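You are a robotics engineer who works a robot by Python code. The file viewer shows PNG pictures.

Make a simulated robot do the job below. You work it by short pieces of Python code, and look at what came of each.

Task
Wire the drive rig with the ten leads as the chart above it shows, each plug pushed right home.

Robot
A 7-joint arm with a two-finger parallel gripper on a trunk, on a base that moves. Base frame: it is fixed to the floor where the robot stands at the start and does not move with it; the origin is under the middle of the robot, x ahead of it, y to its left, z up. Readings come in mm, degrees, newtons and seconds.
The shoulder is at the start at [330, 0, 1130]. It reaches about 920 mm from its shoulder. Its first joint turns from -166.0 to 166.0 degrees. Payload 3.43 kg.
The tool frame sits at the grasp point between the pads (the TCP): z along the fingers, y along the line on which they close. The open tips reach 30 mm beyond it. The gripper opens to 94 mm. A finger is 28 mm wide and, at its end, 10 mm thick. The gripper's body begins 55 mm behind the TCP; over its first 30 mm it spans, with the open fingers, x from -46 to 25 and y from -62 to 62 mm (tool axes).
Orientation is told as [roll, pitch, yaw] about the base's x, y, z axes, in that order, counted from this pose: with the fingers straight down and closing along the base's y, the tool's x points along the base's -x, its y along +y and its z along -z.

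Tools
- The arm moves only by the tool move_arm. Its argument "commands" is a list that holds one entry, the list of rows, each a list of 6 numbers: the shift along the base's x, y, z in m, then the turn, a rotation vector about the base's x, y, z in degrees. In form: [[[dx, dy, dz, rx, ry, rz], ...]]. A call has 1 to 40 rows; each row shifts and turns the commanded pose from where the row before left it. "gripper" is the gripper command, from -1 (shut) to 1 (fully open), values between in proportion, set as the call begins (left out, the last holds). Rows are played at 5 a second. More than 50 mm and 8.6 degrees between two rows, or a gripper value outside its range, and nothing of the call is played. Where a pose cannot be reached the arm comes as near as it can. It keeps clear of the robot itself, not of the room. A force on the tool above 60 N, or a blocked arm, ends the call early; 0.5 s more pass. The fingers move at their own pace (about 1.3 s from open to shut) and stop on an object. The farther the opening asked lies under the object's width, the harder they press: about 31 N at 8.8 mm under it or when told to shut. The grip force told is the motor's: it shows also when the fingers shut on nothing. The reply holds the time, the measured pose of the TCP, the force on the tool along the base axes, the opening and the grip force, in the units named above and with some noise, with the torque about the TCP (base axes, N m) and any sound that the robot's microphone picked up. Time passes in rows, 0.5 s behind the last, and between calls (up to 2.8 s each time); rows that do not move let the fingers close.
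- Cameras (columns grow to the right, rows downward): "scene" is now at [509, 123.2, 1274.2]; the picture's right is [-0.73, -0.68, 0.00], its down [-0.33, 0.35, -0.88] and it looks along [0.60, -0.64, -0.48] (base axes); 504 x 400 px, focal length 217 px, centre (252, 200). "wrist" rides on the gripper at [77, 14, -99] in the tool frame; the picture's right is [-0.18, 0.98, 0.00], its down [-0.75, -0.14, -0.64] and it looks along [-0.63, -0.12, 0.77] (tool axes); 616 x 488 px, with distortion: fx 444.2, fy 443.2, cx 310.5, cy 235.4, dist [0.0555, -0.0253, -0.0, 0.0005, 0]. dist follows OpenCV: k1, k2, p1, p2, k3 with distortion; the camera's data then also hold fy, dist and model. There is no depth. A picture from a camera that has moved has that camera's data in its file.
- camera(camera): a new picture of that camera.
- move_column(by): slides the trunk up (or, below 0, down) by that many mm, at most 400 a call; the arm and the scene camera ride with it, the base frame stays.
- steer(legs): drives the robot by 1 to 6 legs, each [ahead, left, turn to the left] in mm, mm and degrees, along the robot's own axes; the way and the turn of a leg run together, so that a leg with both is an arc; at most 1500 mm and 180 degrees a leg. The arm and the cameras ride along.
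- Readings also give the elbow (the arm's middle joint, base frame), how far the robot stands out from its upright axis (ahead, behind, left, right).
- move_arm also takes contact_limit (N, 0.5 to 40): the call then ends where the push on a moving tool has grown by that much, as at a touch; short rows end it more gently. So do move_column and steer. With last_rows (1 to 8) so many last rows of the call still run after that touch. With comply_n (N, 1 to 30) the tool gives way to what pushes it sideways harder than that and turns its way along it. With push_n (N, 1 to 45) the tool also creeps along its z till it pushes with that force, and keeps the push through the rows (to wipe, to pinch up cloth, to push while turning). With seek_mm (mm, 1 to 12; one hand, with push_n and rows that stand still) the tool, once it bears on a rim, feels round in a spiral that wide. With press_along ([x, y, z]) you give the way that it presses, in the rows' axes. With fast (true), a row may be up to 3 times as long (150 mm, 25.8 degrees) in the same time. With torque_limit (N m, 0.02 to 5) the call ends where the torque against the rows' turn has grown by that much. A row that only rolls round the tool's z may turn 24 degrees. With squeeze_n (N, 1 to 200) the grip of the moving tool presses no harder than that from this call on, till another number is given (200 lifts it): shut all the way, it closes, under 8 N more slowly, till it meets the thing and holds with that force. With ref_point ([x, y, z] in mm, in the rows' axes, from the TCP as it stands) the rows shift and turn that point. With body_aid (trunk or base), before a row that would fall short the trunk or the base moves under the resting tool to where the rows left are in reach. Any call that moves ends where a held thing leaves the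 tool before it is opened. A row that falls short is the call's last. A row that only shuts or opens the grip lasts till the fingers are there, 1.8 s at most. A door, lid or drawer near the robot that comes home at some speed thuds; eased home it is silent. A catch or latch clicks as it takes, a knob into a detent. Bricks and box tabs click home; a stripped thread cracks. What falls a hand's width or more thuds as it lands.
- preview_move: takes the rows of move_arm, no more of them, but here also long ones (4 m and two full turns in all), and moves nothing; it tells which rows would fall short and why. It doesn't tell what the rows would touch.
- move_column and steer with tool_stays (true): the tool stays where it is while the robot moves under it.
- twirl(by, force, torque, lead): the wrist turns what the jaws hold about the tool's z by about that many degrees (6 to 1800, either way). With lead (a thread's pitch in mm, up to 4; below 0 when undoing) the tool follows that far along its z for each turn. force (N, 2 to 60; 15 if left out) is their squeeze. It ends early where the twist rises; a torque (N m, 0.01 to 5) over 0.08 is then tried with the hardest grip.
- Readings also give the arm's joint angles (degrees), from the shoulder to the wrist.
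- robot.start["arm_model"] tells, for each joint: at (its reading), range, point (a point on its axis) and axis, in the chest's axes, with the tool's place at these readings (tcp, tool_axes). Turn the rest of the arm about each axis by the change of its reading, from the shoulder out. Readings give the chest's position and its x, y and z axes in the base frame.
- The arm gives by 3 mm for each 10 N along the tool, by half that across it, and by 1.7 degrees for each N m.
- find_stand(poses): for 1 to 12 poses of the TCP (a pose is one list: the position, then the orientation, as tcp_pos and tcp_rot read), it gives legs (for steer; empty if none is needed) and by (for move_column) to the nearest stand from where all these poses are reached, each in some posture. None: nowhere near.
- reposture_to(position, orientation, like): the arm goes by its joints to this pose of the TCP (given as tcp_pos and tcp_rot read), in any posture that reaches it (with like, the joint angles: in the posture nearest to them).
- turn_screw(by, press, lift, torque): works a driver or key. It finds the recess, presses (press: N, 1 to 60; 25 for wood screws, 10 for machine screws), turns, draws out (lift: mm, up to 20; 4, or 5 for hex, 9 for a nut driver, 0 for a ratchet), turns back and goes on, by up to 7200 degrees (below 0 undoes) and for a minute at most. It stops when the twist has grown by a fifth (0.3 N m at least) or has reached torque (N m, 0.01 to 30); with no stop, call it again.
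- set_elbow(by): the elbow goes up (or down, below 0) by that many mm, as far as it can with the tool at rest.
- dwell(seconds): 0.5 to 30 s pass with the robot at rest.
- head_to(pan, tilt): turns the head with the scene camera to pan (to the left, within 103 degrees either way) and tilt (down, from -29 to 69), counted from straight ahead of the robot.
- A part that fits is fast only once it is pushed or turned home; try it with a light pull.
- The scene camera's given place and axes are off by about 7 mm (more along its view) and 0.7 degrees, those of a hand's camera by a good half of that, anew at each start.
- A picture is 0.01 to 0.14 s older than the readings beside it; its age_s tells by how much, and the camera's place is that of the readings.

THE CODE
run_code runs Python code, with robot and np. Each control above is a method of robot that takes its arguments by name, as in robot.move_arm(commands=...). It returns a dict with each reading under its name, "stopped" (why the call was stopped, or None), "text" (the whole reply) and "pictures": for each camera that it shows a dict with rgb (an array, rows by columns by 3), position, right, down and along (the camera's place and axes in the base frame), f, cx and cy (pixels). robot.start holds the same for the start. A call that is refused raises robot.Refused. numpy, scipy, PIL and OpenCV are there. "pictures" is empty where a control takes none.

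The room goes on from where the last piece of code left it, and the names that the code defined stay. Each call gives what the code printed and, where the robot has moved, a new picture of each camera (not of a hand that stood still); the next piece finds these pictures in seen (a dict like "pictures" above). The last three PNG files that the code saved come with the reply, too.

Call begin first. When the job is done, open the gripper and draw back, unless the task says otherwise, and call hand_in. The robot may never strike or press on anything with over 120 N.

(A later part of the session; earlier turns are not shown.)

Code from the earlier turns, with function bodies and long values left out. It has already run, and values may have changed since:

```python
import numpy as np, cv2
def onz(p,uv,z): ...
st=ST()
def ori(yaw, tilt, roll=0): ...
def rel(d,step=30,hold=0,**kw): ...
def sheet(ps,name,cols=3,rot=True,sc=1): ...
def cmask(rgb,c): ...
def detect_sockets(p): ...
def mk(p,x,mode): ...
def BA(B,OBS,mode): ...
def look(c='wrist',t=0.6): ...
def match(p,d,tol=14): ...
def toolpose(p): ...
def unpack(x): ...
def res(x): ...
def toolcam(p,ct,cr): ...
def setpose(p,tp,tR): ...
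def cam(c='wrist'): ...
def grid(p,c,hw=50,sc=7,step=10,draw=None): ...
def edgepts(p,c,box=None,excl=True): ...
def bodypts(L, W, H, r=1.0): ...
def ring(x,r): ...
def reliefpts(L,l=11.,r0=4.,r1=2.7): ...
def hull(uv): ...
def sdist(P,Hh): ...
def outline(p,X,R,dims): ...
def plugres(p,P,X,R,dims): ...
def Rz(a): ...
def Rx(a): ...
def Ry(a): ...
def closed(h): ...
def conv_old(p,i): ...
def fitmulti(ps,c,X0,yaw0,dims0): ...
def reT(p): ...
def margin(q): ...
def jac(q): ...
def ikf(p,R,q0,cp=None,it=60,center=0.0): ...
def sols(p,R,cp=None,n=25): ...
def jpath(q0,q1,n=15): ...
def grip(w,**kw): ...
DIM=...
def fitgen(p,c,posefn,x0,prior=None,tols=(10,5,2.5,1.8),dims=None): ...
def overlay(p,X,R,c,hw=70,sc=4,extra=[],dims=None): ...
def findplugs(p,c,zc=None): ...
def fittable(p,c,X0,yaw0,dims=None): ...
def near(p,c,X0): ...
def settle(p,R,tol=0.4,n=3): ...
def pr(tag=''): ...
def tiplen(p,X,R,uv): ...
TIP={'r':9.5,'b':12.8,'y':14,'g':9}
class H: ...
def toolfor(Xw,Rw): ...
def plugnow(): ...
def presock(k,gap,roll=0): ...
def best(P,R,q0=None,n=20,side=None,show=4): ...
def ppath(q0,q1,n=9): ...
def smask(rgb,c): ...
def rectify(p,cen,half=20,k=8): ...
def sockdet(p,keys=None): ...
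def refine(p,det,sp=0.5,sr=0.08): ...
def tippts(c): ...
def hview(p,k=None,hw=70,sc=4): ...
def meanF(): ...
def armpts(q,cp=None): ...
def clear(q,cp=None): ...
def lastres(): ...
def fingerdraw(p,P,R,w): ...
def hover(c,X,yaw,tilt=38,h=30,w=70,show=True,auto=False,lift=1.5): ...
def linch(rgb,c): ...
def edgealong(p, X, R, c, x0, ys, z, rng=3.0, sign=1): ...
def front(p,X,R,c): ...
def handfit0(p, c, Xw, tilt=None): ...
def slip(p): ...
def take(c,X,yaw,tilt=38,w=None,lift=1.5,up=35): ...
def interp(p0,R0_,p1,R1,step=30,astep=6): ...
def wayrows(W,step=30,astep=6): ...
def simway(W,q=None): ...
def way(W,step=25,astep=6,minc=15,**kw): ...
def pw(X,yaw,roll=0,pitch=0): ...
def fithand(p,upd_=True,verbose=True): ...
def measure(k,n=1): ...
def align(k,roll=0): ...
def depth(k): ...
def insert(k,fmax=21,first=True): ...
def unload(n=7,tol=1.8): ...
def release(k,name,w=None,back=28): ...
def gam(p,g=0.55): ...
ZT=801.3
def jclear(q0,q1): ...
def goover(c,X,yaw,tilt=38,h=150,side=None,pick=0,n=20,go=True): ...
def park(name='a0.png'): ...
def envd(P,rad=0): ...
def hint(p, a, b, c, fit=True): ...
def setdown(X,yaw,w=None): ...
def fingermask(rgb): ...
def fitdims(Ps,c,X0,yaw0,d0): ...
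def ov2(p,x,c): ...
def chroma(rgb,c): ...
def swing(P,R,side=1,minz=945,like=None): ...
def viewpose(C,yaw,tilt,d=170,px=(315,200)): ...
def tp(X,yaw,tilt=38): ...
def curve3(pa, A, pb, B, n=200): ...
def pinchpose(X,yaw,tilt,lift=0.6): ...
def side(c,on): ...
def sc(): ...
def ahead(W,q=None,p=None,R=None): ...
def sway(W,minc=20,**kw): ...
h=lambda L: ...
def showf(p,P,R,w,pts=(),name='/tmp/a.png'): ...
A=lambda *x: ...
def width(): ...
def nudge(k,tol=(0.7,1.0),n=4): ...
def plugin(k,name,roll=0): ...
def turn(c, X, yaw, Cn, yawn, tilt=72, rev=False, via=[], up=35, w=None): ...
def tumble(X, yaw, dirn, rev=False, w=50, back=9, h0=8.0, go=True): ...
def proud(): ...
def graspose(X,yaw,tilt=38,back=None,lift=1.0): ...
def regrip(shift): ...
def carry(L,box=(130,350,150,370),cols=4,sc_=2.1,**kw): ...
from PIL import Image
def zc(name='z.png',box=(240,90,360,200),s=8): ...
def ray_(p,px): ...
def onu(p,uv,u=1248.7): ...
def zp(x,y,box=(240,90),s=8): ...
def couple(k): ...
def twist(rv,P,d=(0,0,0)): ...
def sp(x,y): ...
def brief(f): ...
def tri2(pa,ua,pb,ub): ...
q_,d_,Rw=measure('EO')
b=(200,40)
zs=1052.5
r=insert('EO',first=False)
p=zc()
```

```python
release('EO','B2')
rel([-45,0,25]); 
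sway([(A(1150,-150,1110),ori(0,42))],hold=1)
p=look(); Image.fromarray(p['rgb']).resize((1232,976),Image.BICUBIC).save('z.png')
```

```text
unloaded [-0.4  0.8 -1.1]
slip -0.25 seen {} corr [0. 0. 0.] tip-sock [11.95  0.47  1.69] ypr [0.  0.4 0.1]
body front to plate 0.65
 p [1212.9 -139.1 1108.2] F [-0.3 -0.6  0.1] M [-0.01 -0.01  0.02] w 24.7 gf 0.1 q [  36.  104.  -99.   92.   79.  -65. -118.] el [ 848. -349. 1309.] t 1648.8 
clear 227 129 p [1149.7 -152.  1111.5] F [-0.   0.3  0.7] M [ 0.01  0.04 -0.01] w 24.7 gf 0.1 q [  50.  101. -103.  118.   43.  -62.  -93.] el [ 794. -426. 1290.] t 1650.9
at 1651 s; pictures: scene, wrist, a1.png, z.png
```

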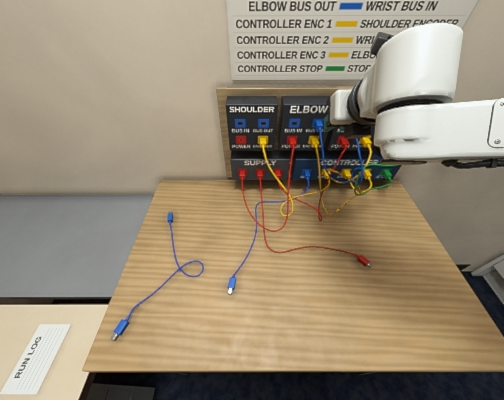

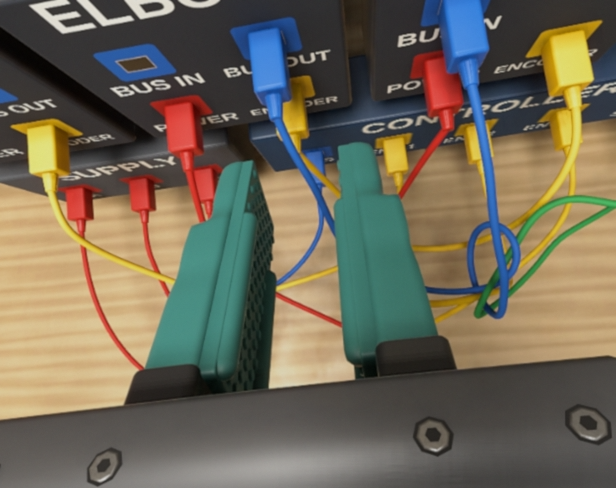

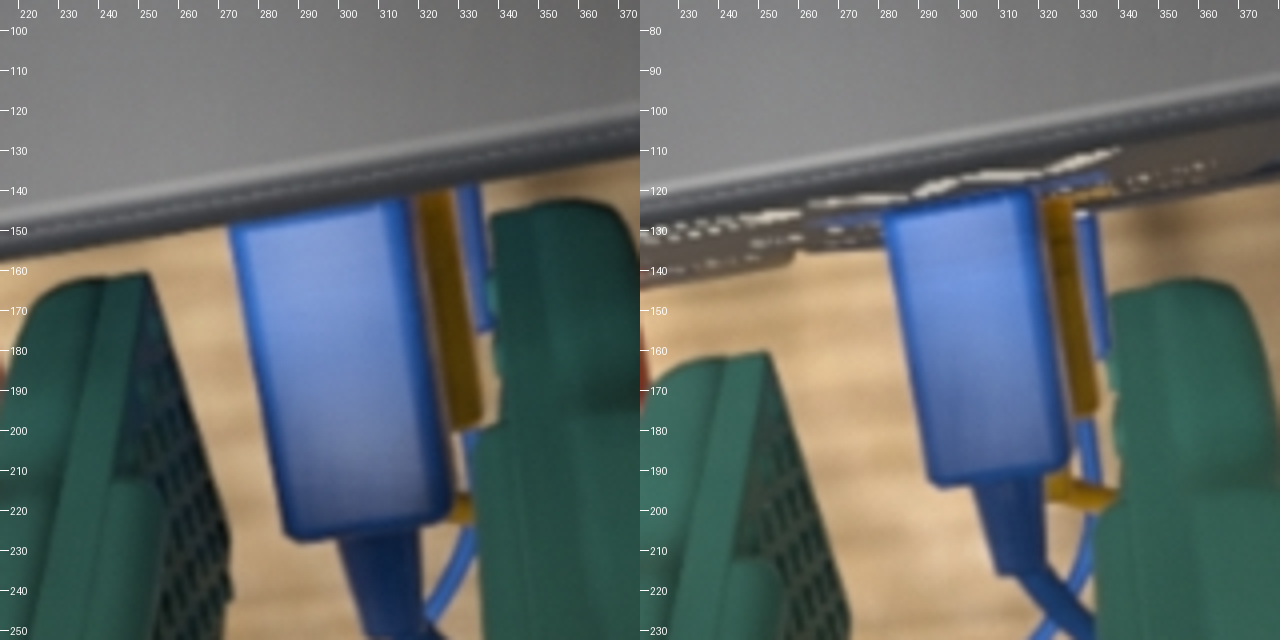

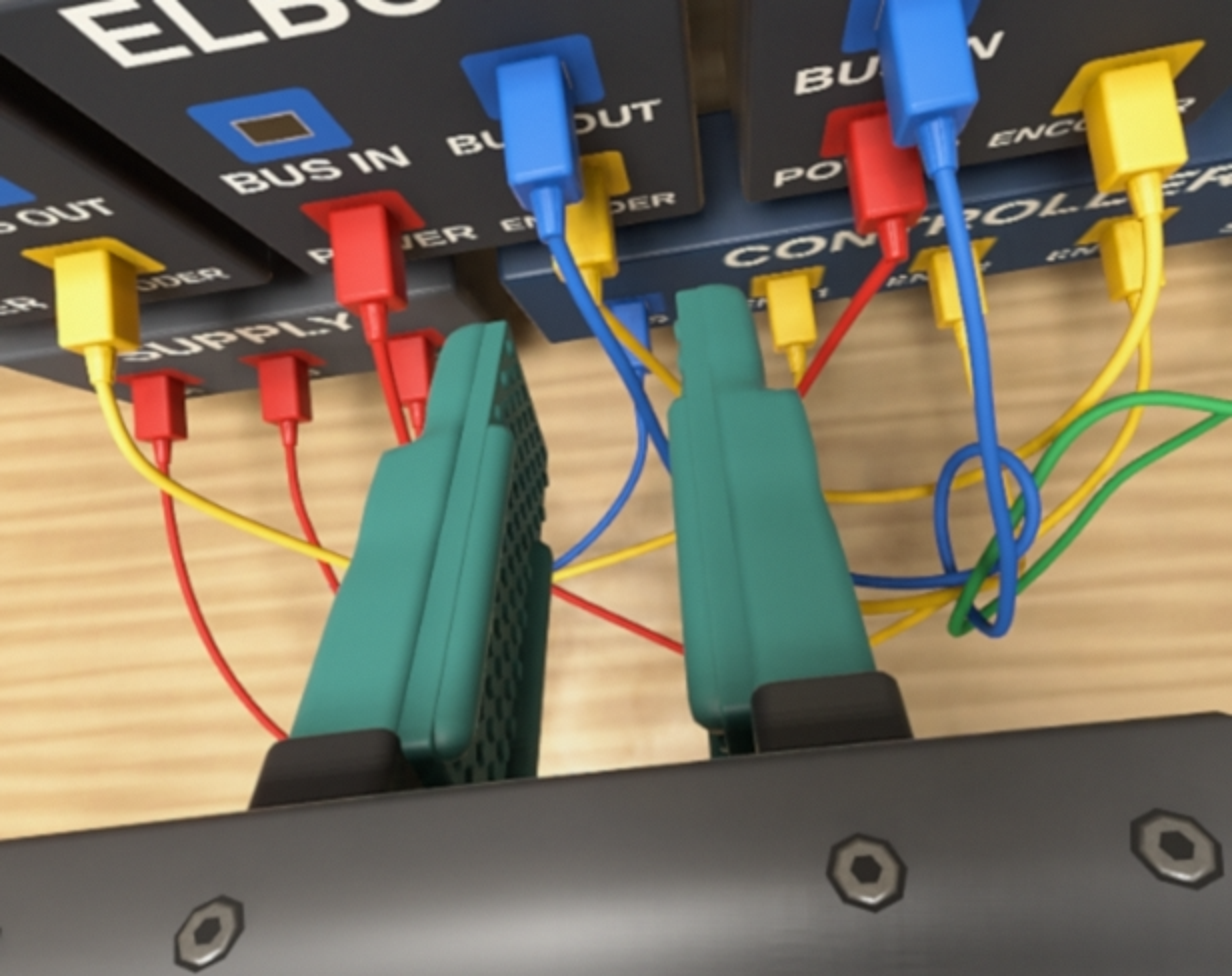

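```python
grip(60)
W=[(A(1050,-180,1090),ori(-20,55)),(A(1000,-230,1000),ori(-70,58)),viewpose(A(990,-268,ZT),-108,55,d=200)]
print(W[-1][0]); ok=sway(W,hold=1)
p=look()
Image.fromarray(p['rgb']).resize((1232,976),Image.BICUBIC).save('z.png')
```

```text
[ 992.05 -255.11  880.64]
clear 274 173 p [1049.4 -179.1 1089.4] F [-0.4  0.6  0. ] M [ 0.   -0.01  0.02] w 60.0 gf 0.0 q [  54.  104. -100.  132.   59.  -81.  -75.] el [ 778. -436. 1313.] t 1654.0 
clear 204 154 p [ 999.1 -229.3 1000.4] F [ 1.2 -0.1 -0.1] M [-0.01  0.02 -0.01] w 60.0 gf 0.0 q [  48.   98. -109.  128.   69.  -98.  -29.] el [ 807. -421. 1268.] t 1656.2 
clear 116 97 p [ 992.9 -255.3  880.3] F [ 0.2  0.8 -0.6] M [ 0.01 -0.03  0.  ] w 60.0 gf 0.1 q [  41.   85. -118.  106.   75. -100.   -2.] el [ 832. -382. 1195.] t 1658.2
at 1659 s; pictures: scene, wrist, z.png
```

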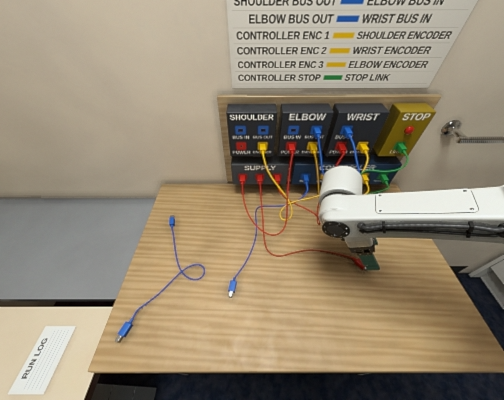

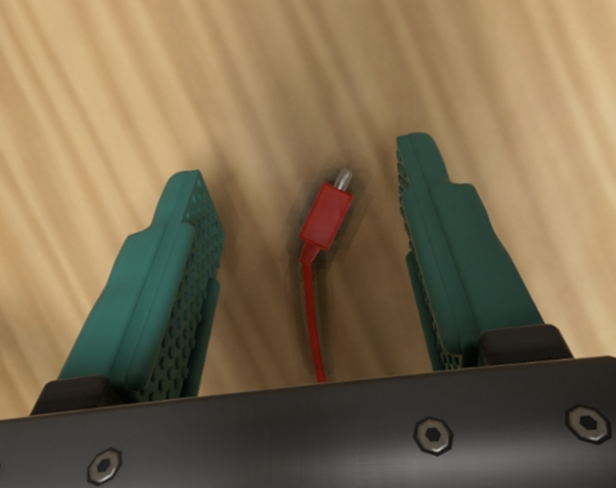

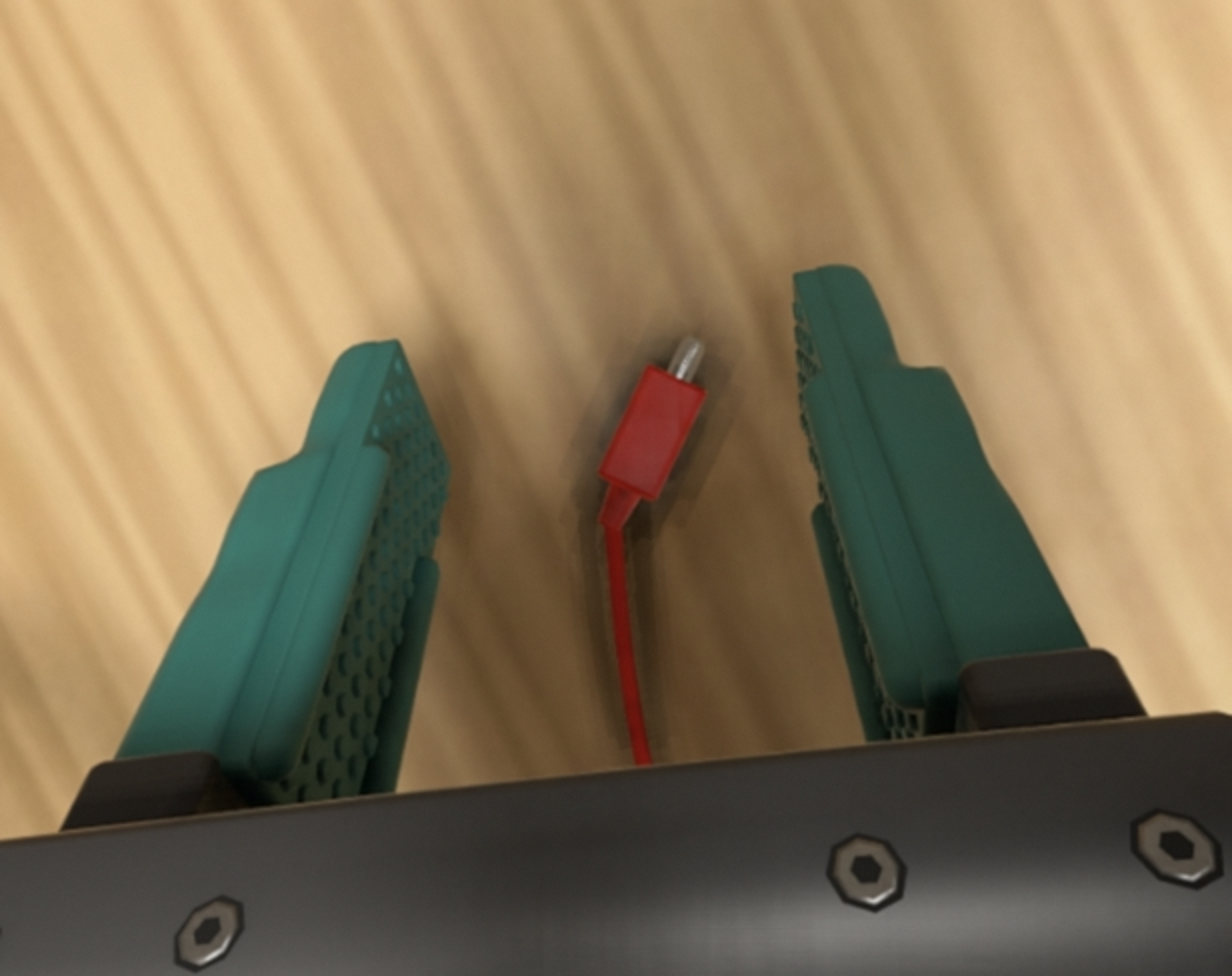

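```python
for s in (True,False):
    side('r',s); print(DIM['r'])
    r=hint(p,(314,245),(339,189),'r')
Xr,yr=r[0],r[1]
for t in (48,55,60):
    P,R=graspose(Xr,yr,t); q,e=ikf(P,R,st.q); print(t,np.round(q),e,np.round(clear(q)),np.round(armpts(q,None)[2][5]))
```

```text
[26, 11, 15.6, 10, 3.8, 2.5]
hint [ 978.4 -266.8  809.1] -140.5 25.9
fit [ 978.5 -266.8  809.1] -142.0 0.74 98
[26, 15.6, 11, 10, 3.8, 2.5]
hint [ 978.7 -266.6  806.8] -140.5 26.5
fit [ 978.2 -266.4  806.8] -142.8 1.28 208
48 [  31.   78. -116.   78.   91. -103.   12.] 0.026322207488480638 [34. 42.] [1110. -159.  986.]
55 [  37.   77. -113.   85.   86. -101.   14.] 0.0018099013214160165 [54. 52.] [1093. -172. 1002.]
60 [  41.   76. -111.   90.   83.  -98.   15.] 0.0014936800031083513 [67. 58.] [1080. -183. 1012.]
at 1659 s; pictures: none, as the robot has not moved
```

```python
side('r',True)
P,R=graspose(Xr,-142,55)
sway([(P+[-8,-6,45],R)])
Xr[2]=809.1
Xr,yr=hover('r',Xr,-142,55,h=28,w=40); pr()
p=H.last[0]
side('r',False); X2=Xr.copy(); X2[2]=806.8; print(fittable(p,'r',X2,yr)); side('r',True); print(fittable(p,'r',Xr,yr))
```

```text
clear 59 77 p [ 994.7 -254.7  879.2] F [-0.2 -0.4 -0.4] M [-0.    0.01  0.02] w 60.0 gf 0.2 q [  39.   83. -113.   92.   93. -101.   17.] el [ 839. -373. 1190.] t 1660.3 
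plug [ 978.3 -267.   809.1] -141.9 0.57 108
 p [1003.5 -247.3  861.5] F [-0.9 -0.5 -0.1] M [0.02 0.01 0.01] w 39.9 gf 0.1 q [  37.   81. -114.   88.   91. -100.   16.] el [ 844. -361. 1177.] t 1661.8 
(array([ 979.23, -268.76,  806.8 ]), np.float64(-139.10346420405975), 0.7159446806199097, 175)
(array([ 978.32, -267.04,  809.1 ]), np.float64(-141.88452876301423), 0.565473227794557, 108)
at 1662 s; pictures: scene, wrist, a0.png
```

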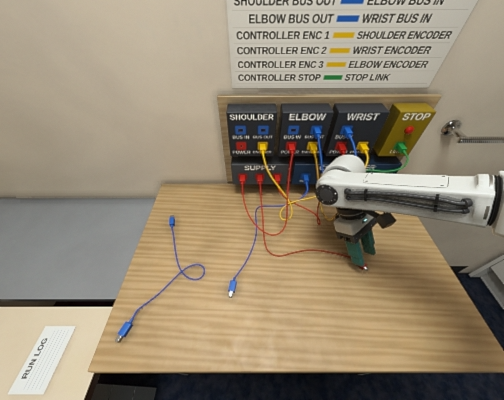

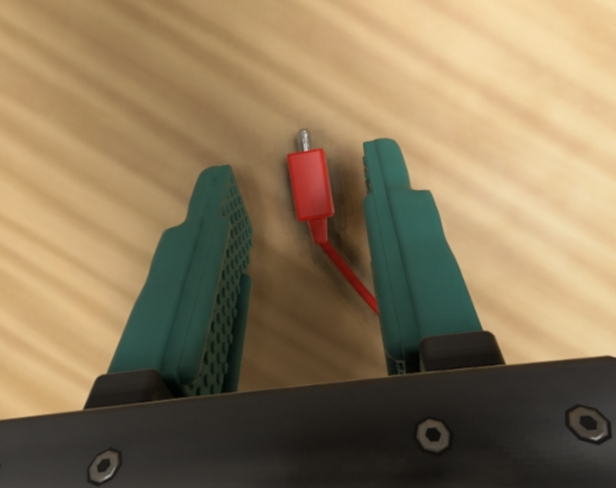

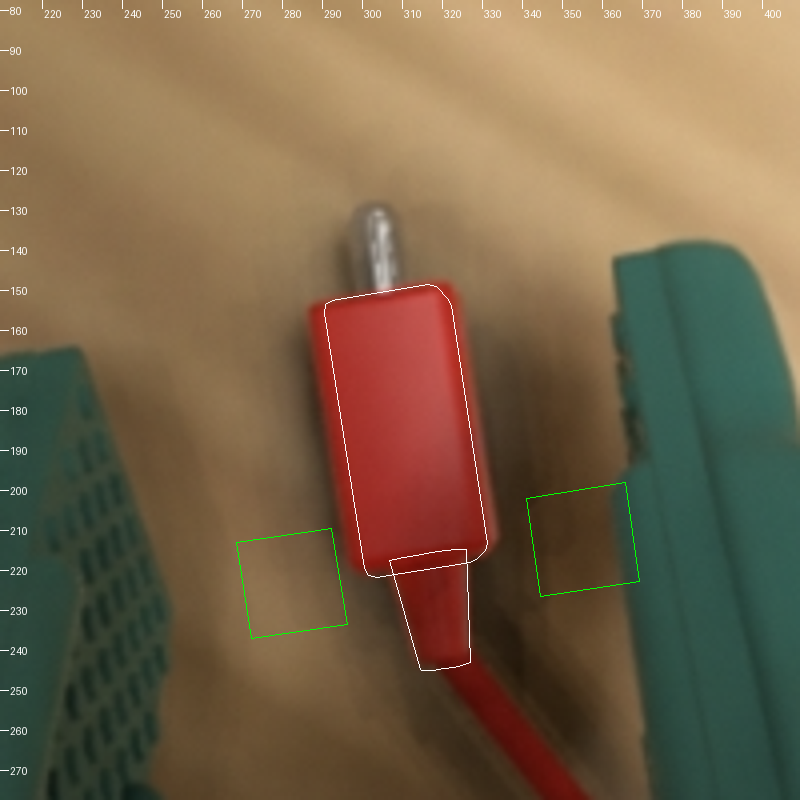

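```python
DIM['r']=[26,13.2,15.5,10,3.8,2.5]
Xr,yr,e,n=fittable(p,'r',Xr,yr); print(Xr,yr,e,n)
take('r',Xr,yr,55,w=22,up=25)
print(proud(), width(),TIP); pr()
```

```text
[ 978.6  -267.5   809.05] -141.08948406571173 0.4062961110986895 267
plug [ 978.7 -267.   809. ] -141.0 0.7 272
down p [1004.6 -247.3  834.7] F [ 0.4  0.3 -0.5] M [ 0.01 -0.02  0.02] w 22.1 gf 0.0 q [  36.   79. -115.   85.   89.  -98.   14.] el [ 842. -352. 1162.] t 1666.0 
shut p [1003.5 -247.1  836. ] F [ 0.7  0.6 -0.3] M [-0.    0.01 -0.03] w 12.7 gf 31.0 q [  36.   79. -115.   86.   89.  -98.   14.] el [ 843. -353. 1161.] t 1668.4 
in hand [10.42 -0.35 40.7 ] edge 83
slip 0.0 3.8864262288269216 12.7 {'r': 9.3, 'b': 11.3, 'y': 12.5, 'g': 8.4}
 p [1004.4 -247.8  860.4] F [-0.2 -0.4  0.7] M [-0.02  0.02  0.04] w 12.7 gf 31.1 q [  37.   81. -113.   88.   90. -101.   15.] el [ 845. -358. 1177.] t 1670.2
at 1670 s; pictures: scene, wrist, a0.png
```

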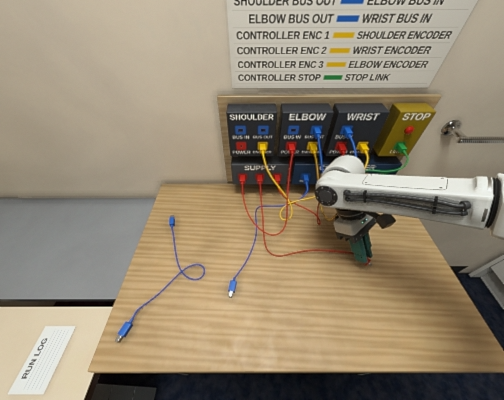

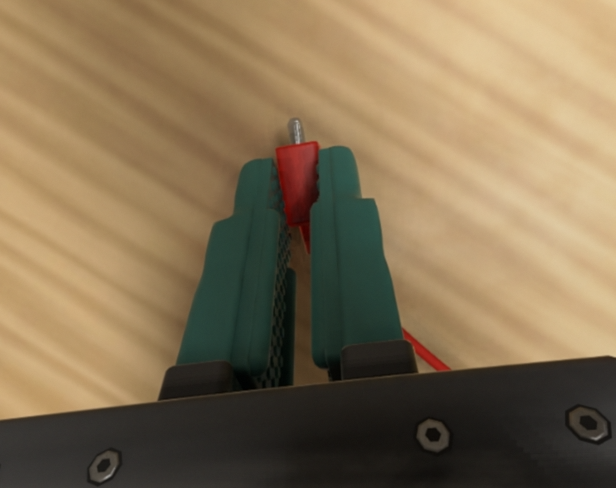

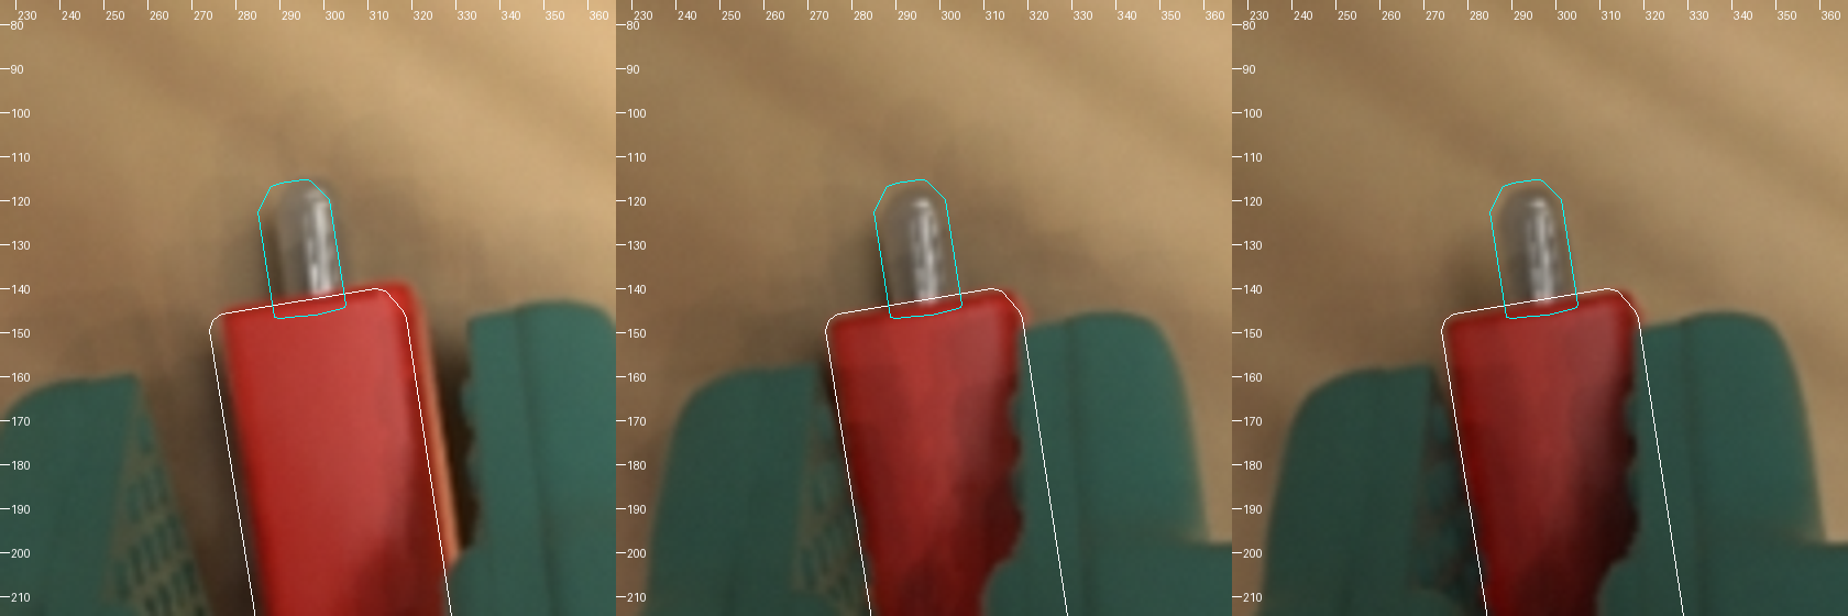

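```python
L=[(A(975,-250,900),-135),(A(970,-170,960),-90),(A(1000,-50,1010),-40),(A(1060,40,1030),0),(A(1170,62,1012),0)]
simway([pw(*a) for a in L]+[presock('SP',10),presock('SP',-9.3)])
ok=carry(L,box=(40,290,180,430),cols=3,sc_=2.4,contact_limit=4)
print(ok); p=look(); print(fithand(p), width())
```

```text
sim [ 997. -227.  927.] [  38.   88. -111.   98.   95. -103.   16.] clear [52. 77.] err 0.0
  sim [ 970. -138.  987.] [  31.   97. -111.  121.   85. -104.    0.] clear [82. 92.] err 0.0
  sim [ 975.  -30. 1037.] [  25.   99. -107.  131.   67. -101.  -32.] clear [224. 179.] err 0.0
  sim [1028.   40. 1057.] [  26.   99. -106.  126.   53.  -81.  -72.] clear [285. 193.] err 0.0
  sim [1138.   62. 1039.] [  19.   96. -107.  102.   55.  -71.  -85.] clear [177.  85.] err 0.0
  sim [1198.   61. 1031.] [  15.   94. -108.   88.   58.  -66.  -93.] clear [122.  38.] err 0.0
  sim [1217.   61. 1031.] [  13.   93. -108.   83.   59.  -64.  -97.] clear [106.  29.] err 0.0
   every row is in reach
clear 66 83 p [ 996.6 -228.2  928. ] F [-0.8 -0.5 -0.8] M [ 0.04  0.01 -0.01] w 12.7 gf 30.5 q [  37.   92. -114.   98.   98. -100.   16.] el [ 850. -361. 1240.] t 1673.5 
clear 212 177 p [ 969.8 -138.9  987. ] F [-0.8  0.7  0.4] M [ 0.04 -0.02 -0.01] w 12.7 gf 31.3 q [  29.  102. -114.  121.   88.  -98.    0.] el [ 869. -317. 1303.] t 1678.2 
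clear 305 220 p [ 972.6  -29.5 1037.1] F [0.1 0.8 0.6] M [ 0.01 -0.01 -0.01] w 12.7 gf 31.1 q [  22.  107. -112.  132.   71.  -93.  -29.] el [ 875. -272. 1339.] t 1683.4 
clear 281 188 p [1031.4   39.5 1056.7] F [-0.3  0.6 -0.7] M [-0.02  0.03 -0.03] w 12.7 gf 31.1 q [  24.  108. -112.  126.   57.  -72.  -66.] el [ 875. -278. 1345.] t 1687.5 
clear 180 86 p [1136.    61.8 1038.8] F [ 0.8  0.6 -0.6] M [ 0.01 -0.02  0.03] w 12.7 gf 30.8 q [  17.  104. -115.  104.   59.  -64.  -80.] el [ 892. -238. 1314.] t 1692.6 
True
slip 0.0 0.0 12.7
at 1693 s; pictures: scene, wrist, a.png
```

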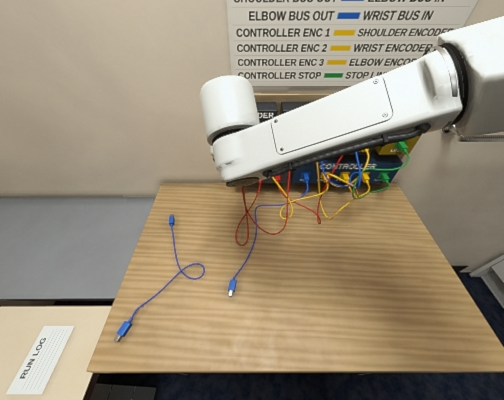

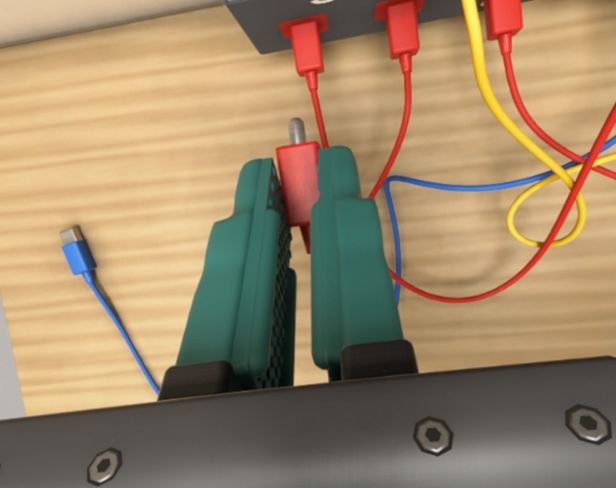

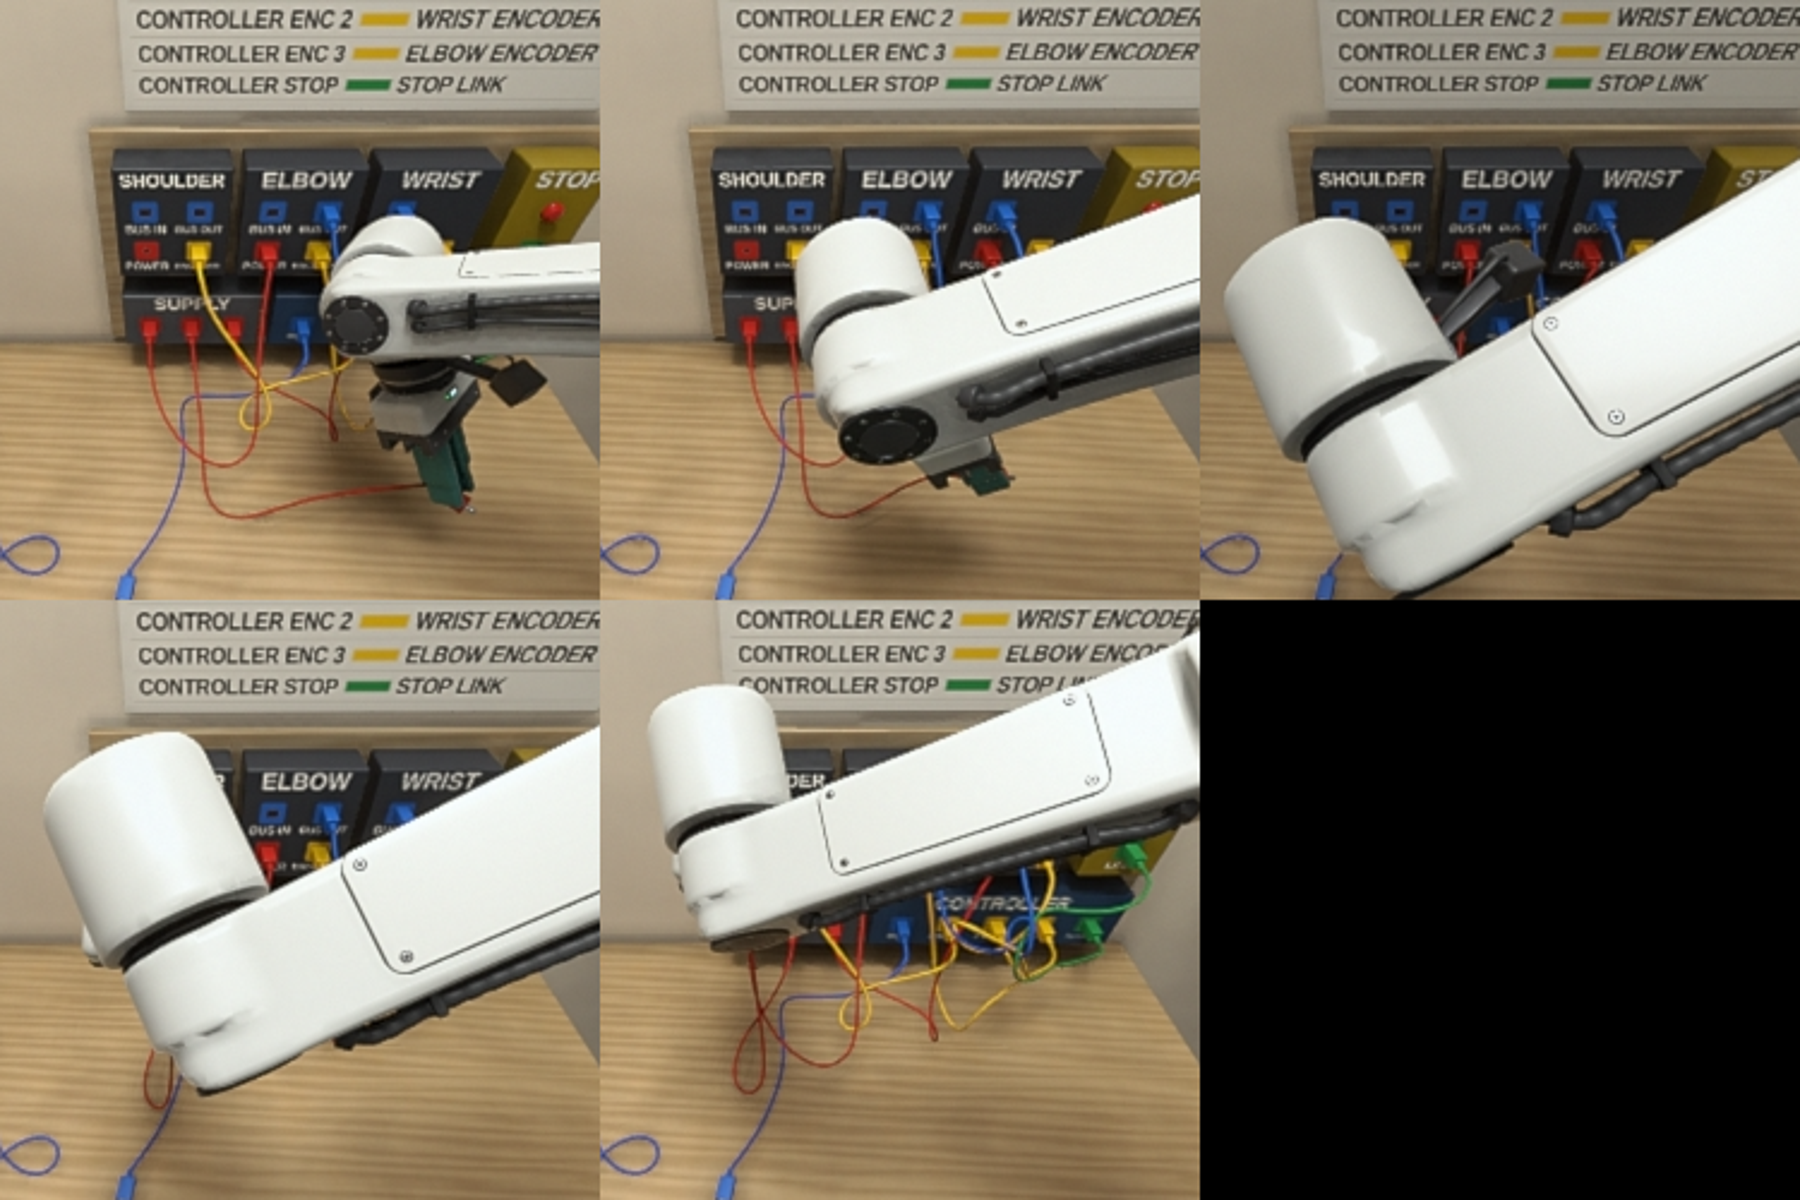

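```python
sway([presock('SP',28),presock('SP',10)],step=10,hold=1,contact_limit=4)
q_,d_,Rw=measure('SP')
p=zc(box=(200,20,400,180),s=6)
print(p['position'],p['tp'])
```

```text
clear 136 47 p [1180.2   63.5 1031.4] F [-0.4  0.1  0.6] M [-0.03 -0.   -0.04] w 12.7 gf 31.1 q [  14.  102. -116.   93.   62.  -60.  -87.] el [ 897. -222. 1301.] t 1695.7 
clear 120 37 p [1198.3   60.1 1029.7] F [-0.9  0.1  0.1] M [-0.01  0.04  0.  ] w 12.7 gf 31.4 q [  13.  101. -116.   89.   63.  -59.  -90.] el [ 901. -214. 1292.] t 1696.9 
slip 0.0 seen {'SP': [0.3, -0.9], 'SI': [0.3, -0.8]} corr [ 0.22 -0.21  0.18] tip-sock [-9.49 -1.83 -0.74] ypr [-0.  -0.  -0.1]
[1212.26   43.64 1149.77] [1197.85   59.88 1029.95]
at 1698 s; pictures: scene, wrist, z.png
```

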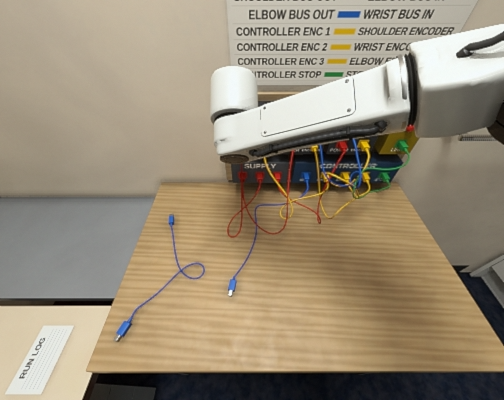

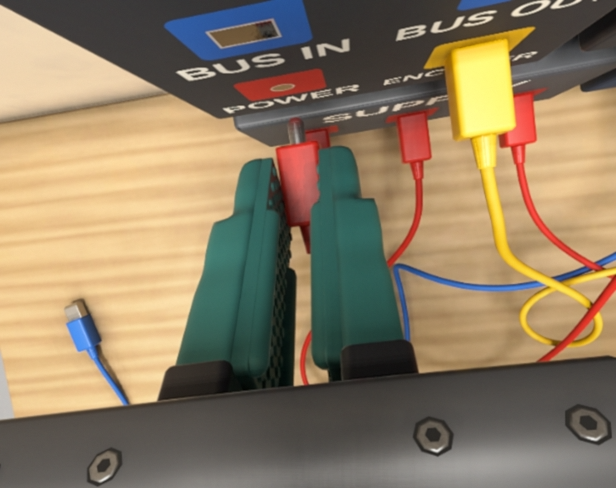

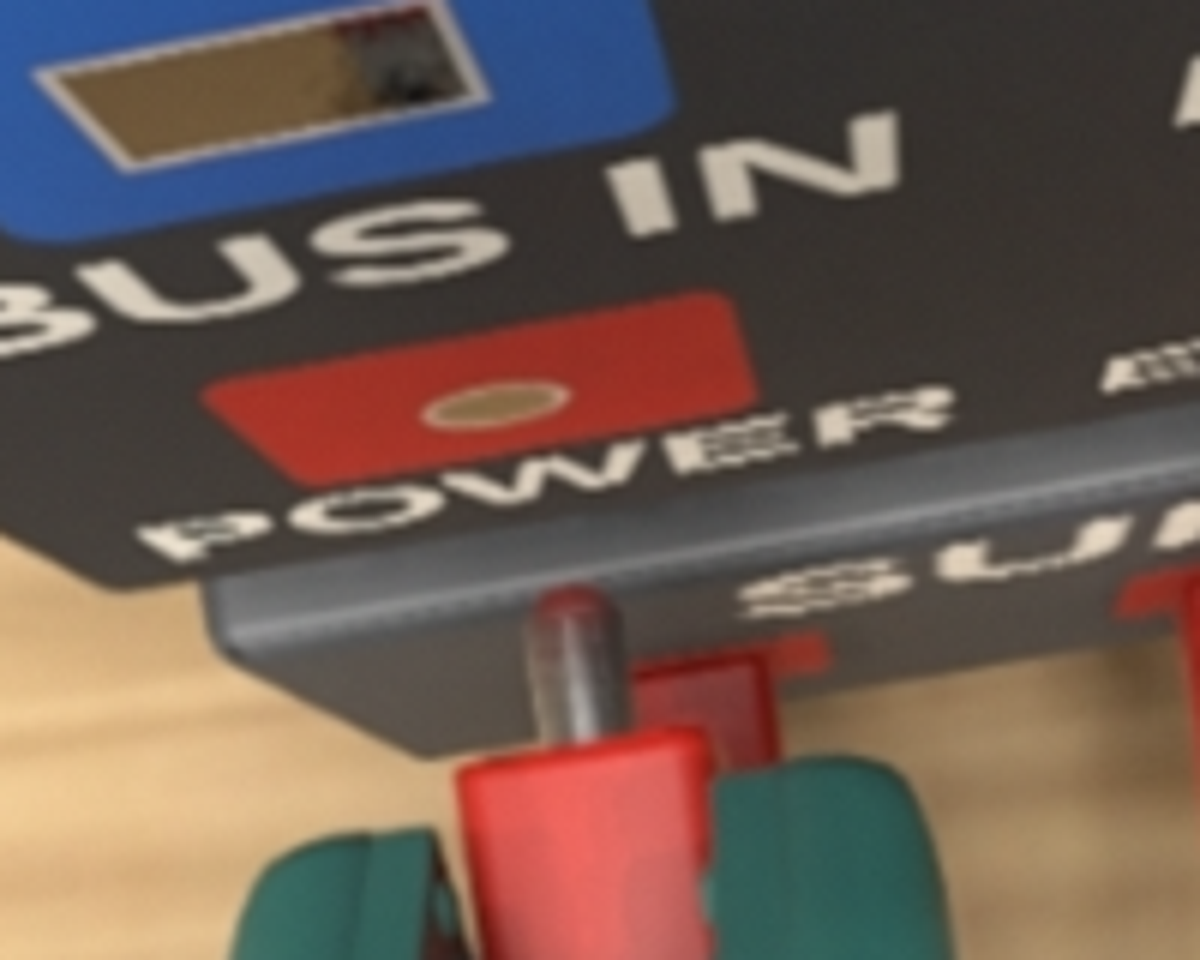

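```python
ok=align('SP',0); print(ok)
if not ok: ok=nudge('SP'); q_,d_,Rw=measure('SP'); H.d=d_
if ok:
    r=insert('SP'); print(r)
pr(); p=zc()
```

```text
clear 121 39 p [1199.    60.4 1032. ] F [0.7 0.2 0. ] M [-0.01 -0.    0.  ] w 12.7 gf 30.9 q [  13.  101. -116.   89.   63.  -59.  -90.] el [ 897. -215. 1296.] t 1698.7 
slip 0.0 seen {'SP': [-0.8, 1.5], 'SI': [-0.9, 0.9]} corr [-0.35  0.66  0.04] tip-sock [-9.18 -0.83  0.66] ypr [-0.   0.  -0.1]
slip 0.05 seen {'SP': [0.4, -2.5], 'SI': [0.3, -1.5]} corr [ 0.49 -0.06  0.02] tip-sock [-6.32  0.13  0.89] ypr [-0.   0.  -0.1]
slip 0.05 seen {'SP': [-1.0, 5.9], 'SI': [-1.1, 3.6]} corr [-1.15  0.33  0.09] tip-sock [-3.05 -0.27 -0.1 ] ypr [ 0.1 -0.1  0.4]
clear [115.  36.] [-0.31  0.26  0.15]
True
   [-1.1  0.5  0. ] [-0.1  0.2  0.1]  
   [-0.   0.9 -0.3] [-0.2 -0.  -0.3]  
   [-0.1  0.5  1.9] [-1.4 -0.4  1.4]  
   [ 3.4 -0.3  1.4] [-3.3 -0.7  1.9]  
   [2.1 0.6 2.2] [-5.3 -1.1  3. ]  
   [4.2 0.  1.6] [-5.9 -1.   1.4]  
   [3.  1.  0.8] [-8.4 -0.7  2.1]  
rim
 p [1211.4   62.4 1031.6] F [-9.  -0.9  2.7] M [-0.01  0.19 -0.04] w 12.7 gf 30.9 q [  11.  101. -116.   85.   66.  -58.  -92.] el [ 901. -205. 1295.] t 1709.2
at 1710 s; pictures: scene, wrist, a0.png, z.png
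```

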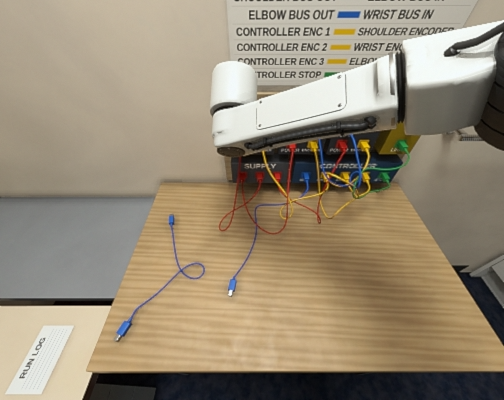

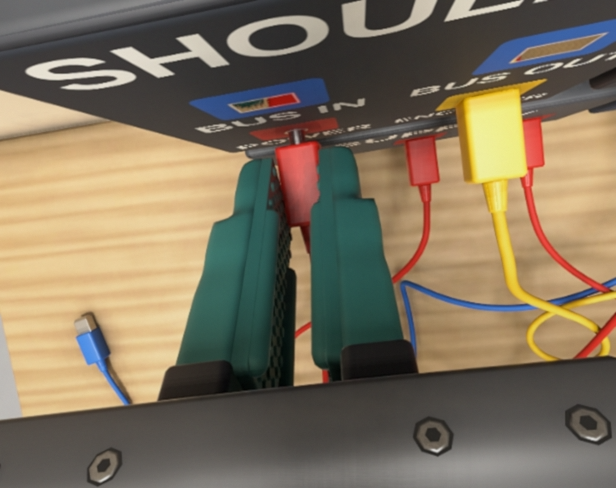

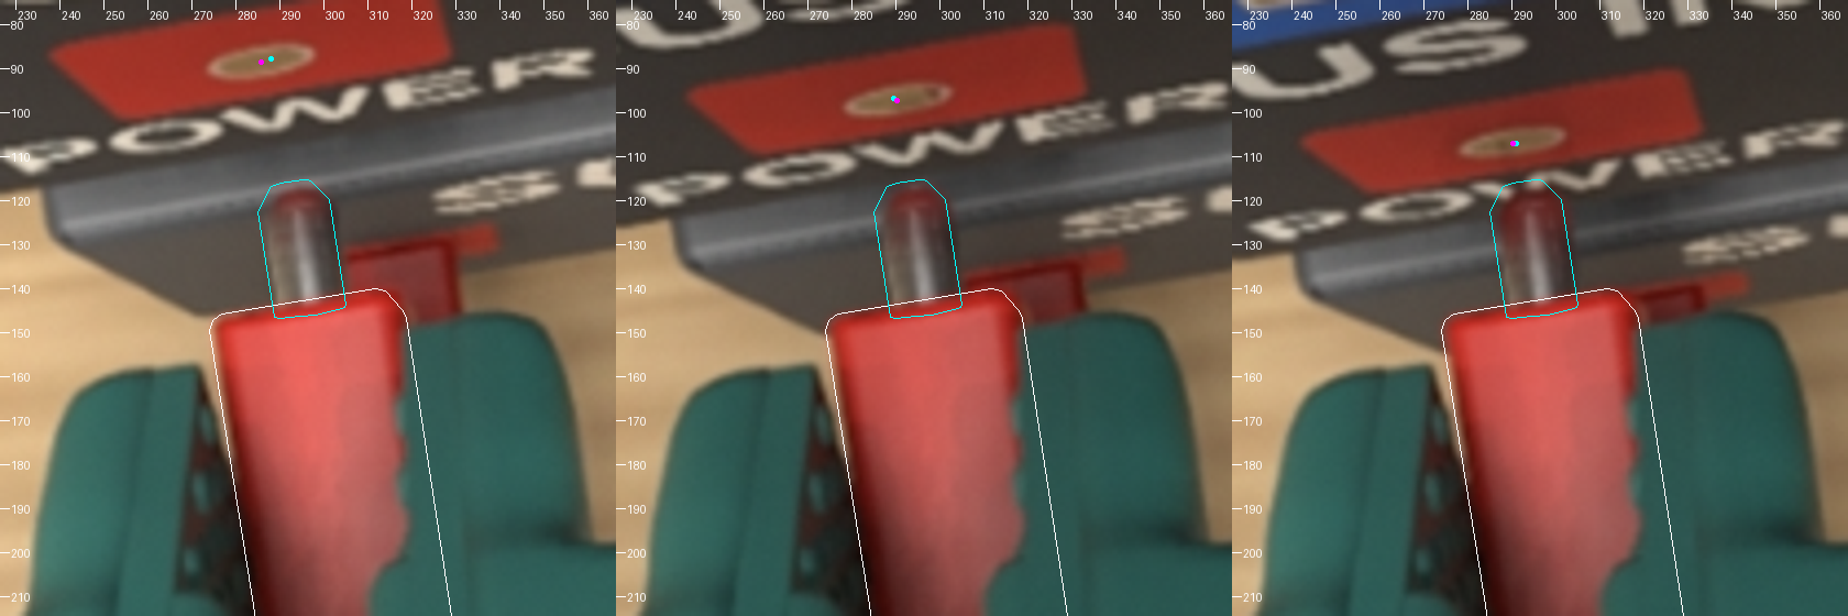

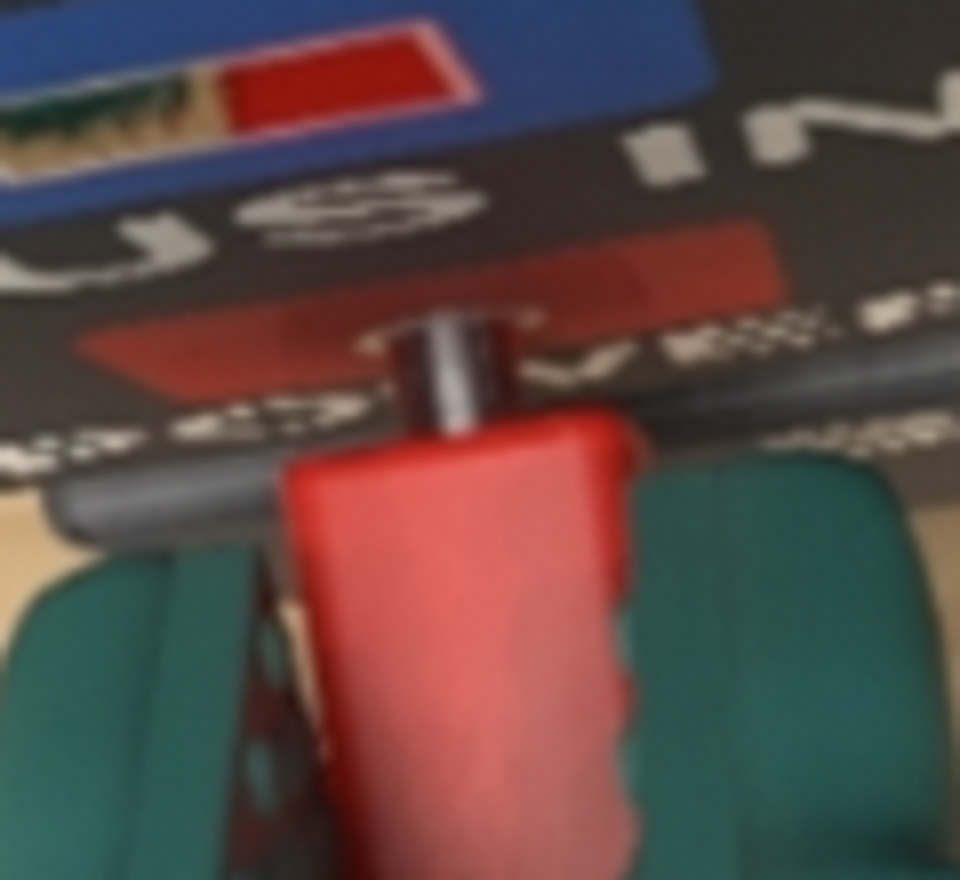

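```python
r=insert('SP',first=False); print(r)
if r=='rim': 
    pass
pr(); p=zc()
```

```text
[5.7 1.3 0.7] [-10.2  -0.7   1.7]  
   [7.  1.2 1.8] [-9.5 -1.   0.2]  
   [8.8 0.8 0.6] [-9.  -0.9 -0. ] snap 
   [9.1 0.8 0.5] [-11.3  -1.5   0.8]  
   [9.2 0.8 0.5] [-13.6  -1.1   0.8]  
   [9.3 1.5 1.1] [-18.5  -1.5   2. ]  
home
 p [1218.1   62.8 1032.5] F [-18.4  -1.8   1.3] M [-0.06  0.53 -0.02] w 12.7 gf 30.6 q [  11.  100. -116.   82.   68.  -57.  -95.] el [ 897. -201. 1290.] t 1715.2
at 1716 s; pictures: scene, wrist, z.png
```

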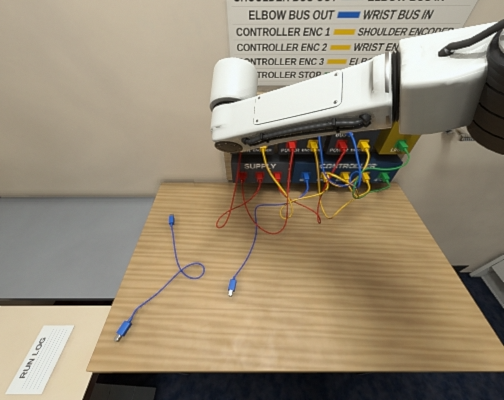

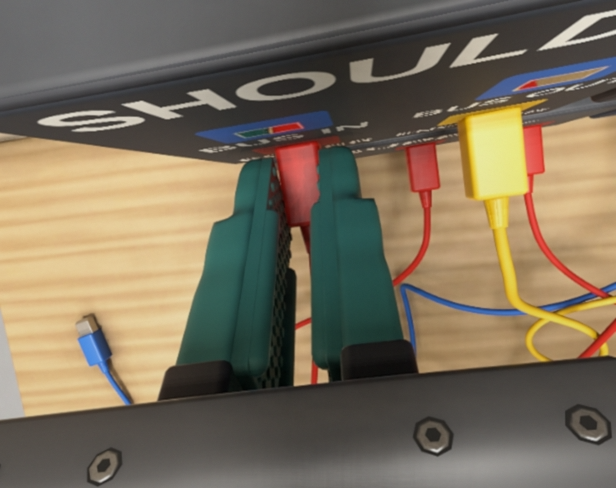

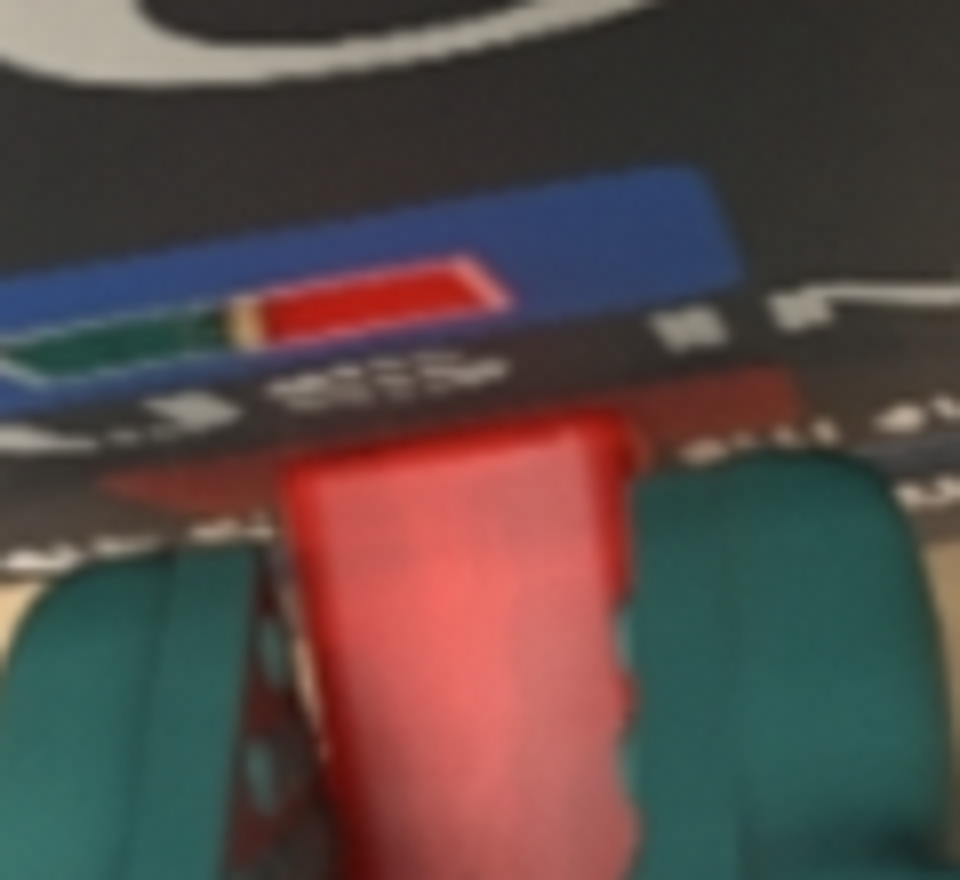

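```python
release('SP','R2')
rel([-45,0,35])
grip(60)
W=[(A(1060,60,1080),ori(0,65)),viewpose(A(910,75,ZT),-15,80,d=230)]
print(W[-1][0]); simway(W)
ok=sway(W,hold=1)
p=look()
Image.fromarray(p['rgb']).resize((1232,976),Image.BICUBIC).save('z.png')
```

```text
unloaded [-0.2 -0.9 -1. ]
slip 0.1 seen {} corr [0. 0. 0.] tip-sock [9.47 0.02 0.38] ypr [0.  0.1 0.4]
body front to plate 0.17
 p [1206.8   61.4 1058.2] F [ 1.1 -0.4 -0.4] M [0.01 0.04 0.  ] w 23.6 gf 0.1 q [  12.  103. -114.   87.   67.  -60.  -92.] el [ 894. -213. 1309.] t 1726.0 
[942.23  61.39 905.64]
  sim [1060.   60. 1080.] [  21.  109. -106.  114.   75.  -70.  -81.] clear [202. 115.] err 0.0
  sim [942.  61. 906.] [  16.   95. -119.  121.   70.  -68.  -54.] clear [241. 149.] err 0.0
   every row is in reach
clear 244 152 p [1059.4   58.7 1081.8] F [-0.8 -0.3  0.4] M [ 0.    0.   -0.01] w 59.8 gf 0.1 q [  22.  108. -103.  115.   75.  -73.  -82.] el [ 876. -265. 1339.] t 1729.4 
clear 248 149 p [942.4  62.  903.5] F [-0.1 -0.4 -0.6] M [-0.01  0.02  0.02] w 59.8 gf 0.0 q [  18.   91. -115.  122.   68.  -74.  -56.] el [ 895. -249. 1224.] t 1731.8
at 1732 s; pictures: scene, wrist, a1.png, z.png
```

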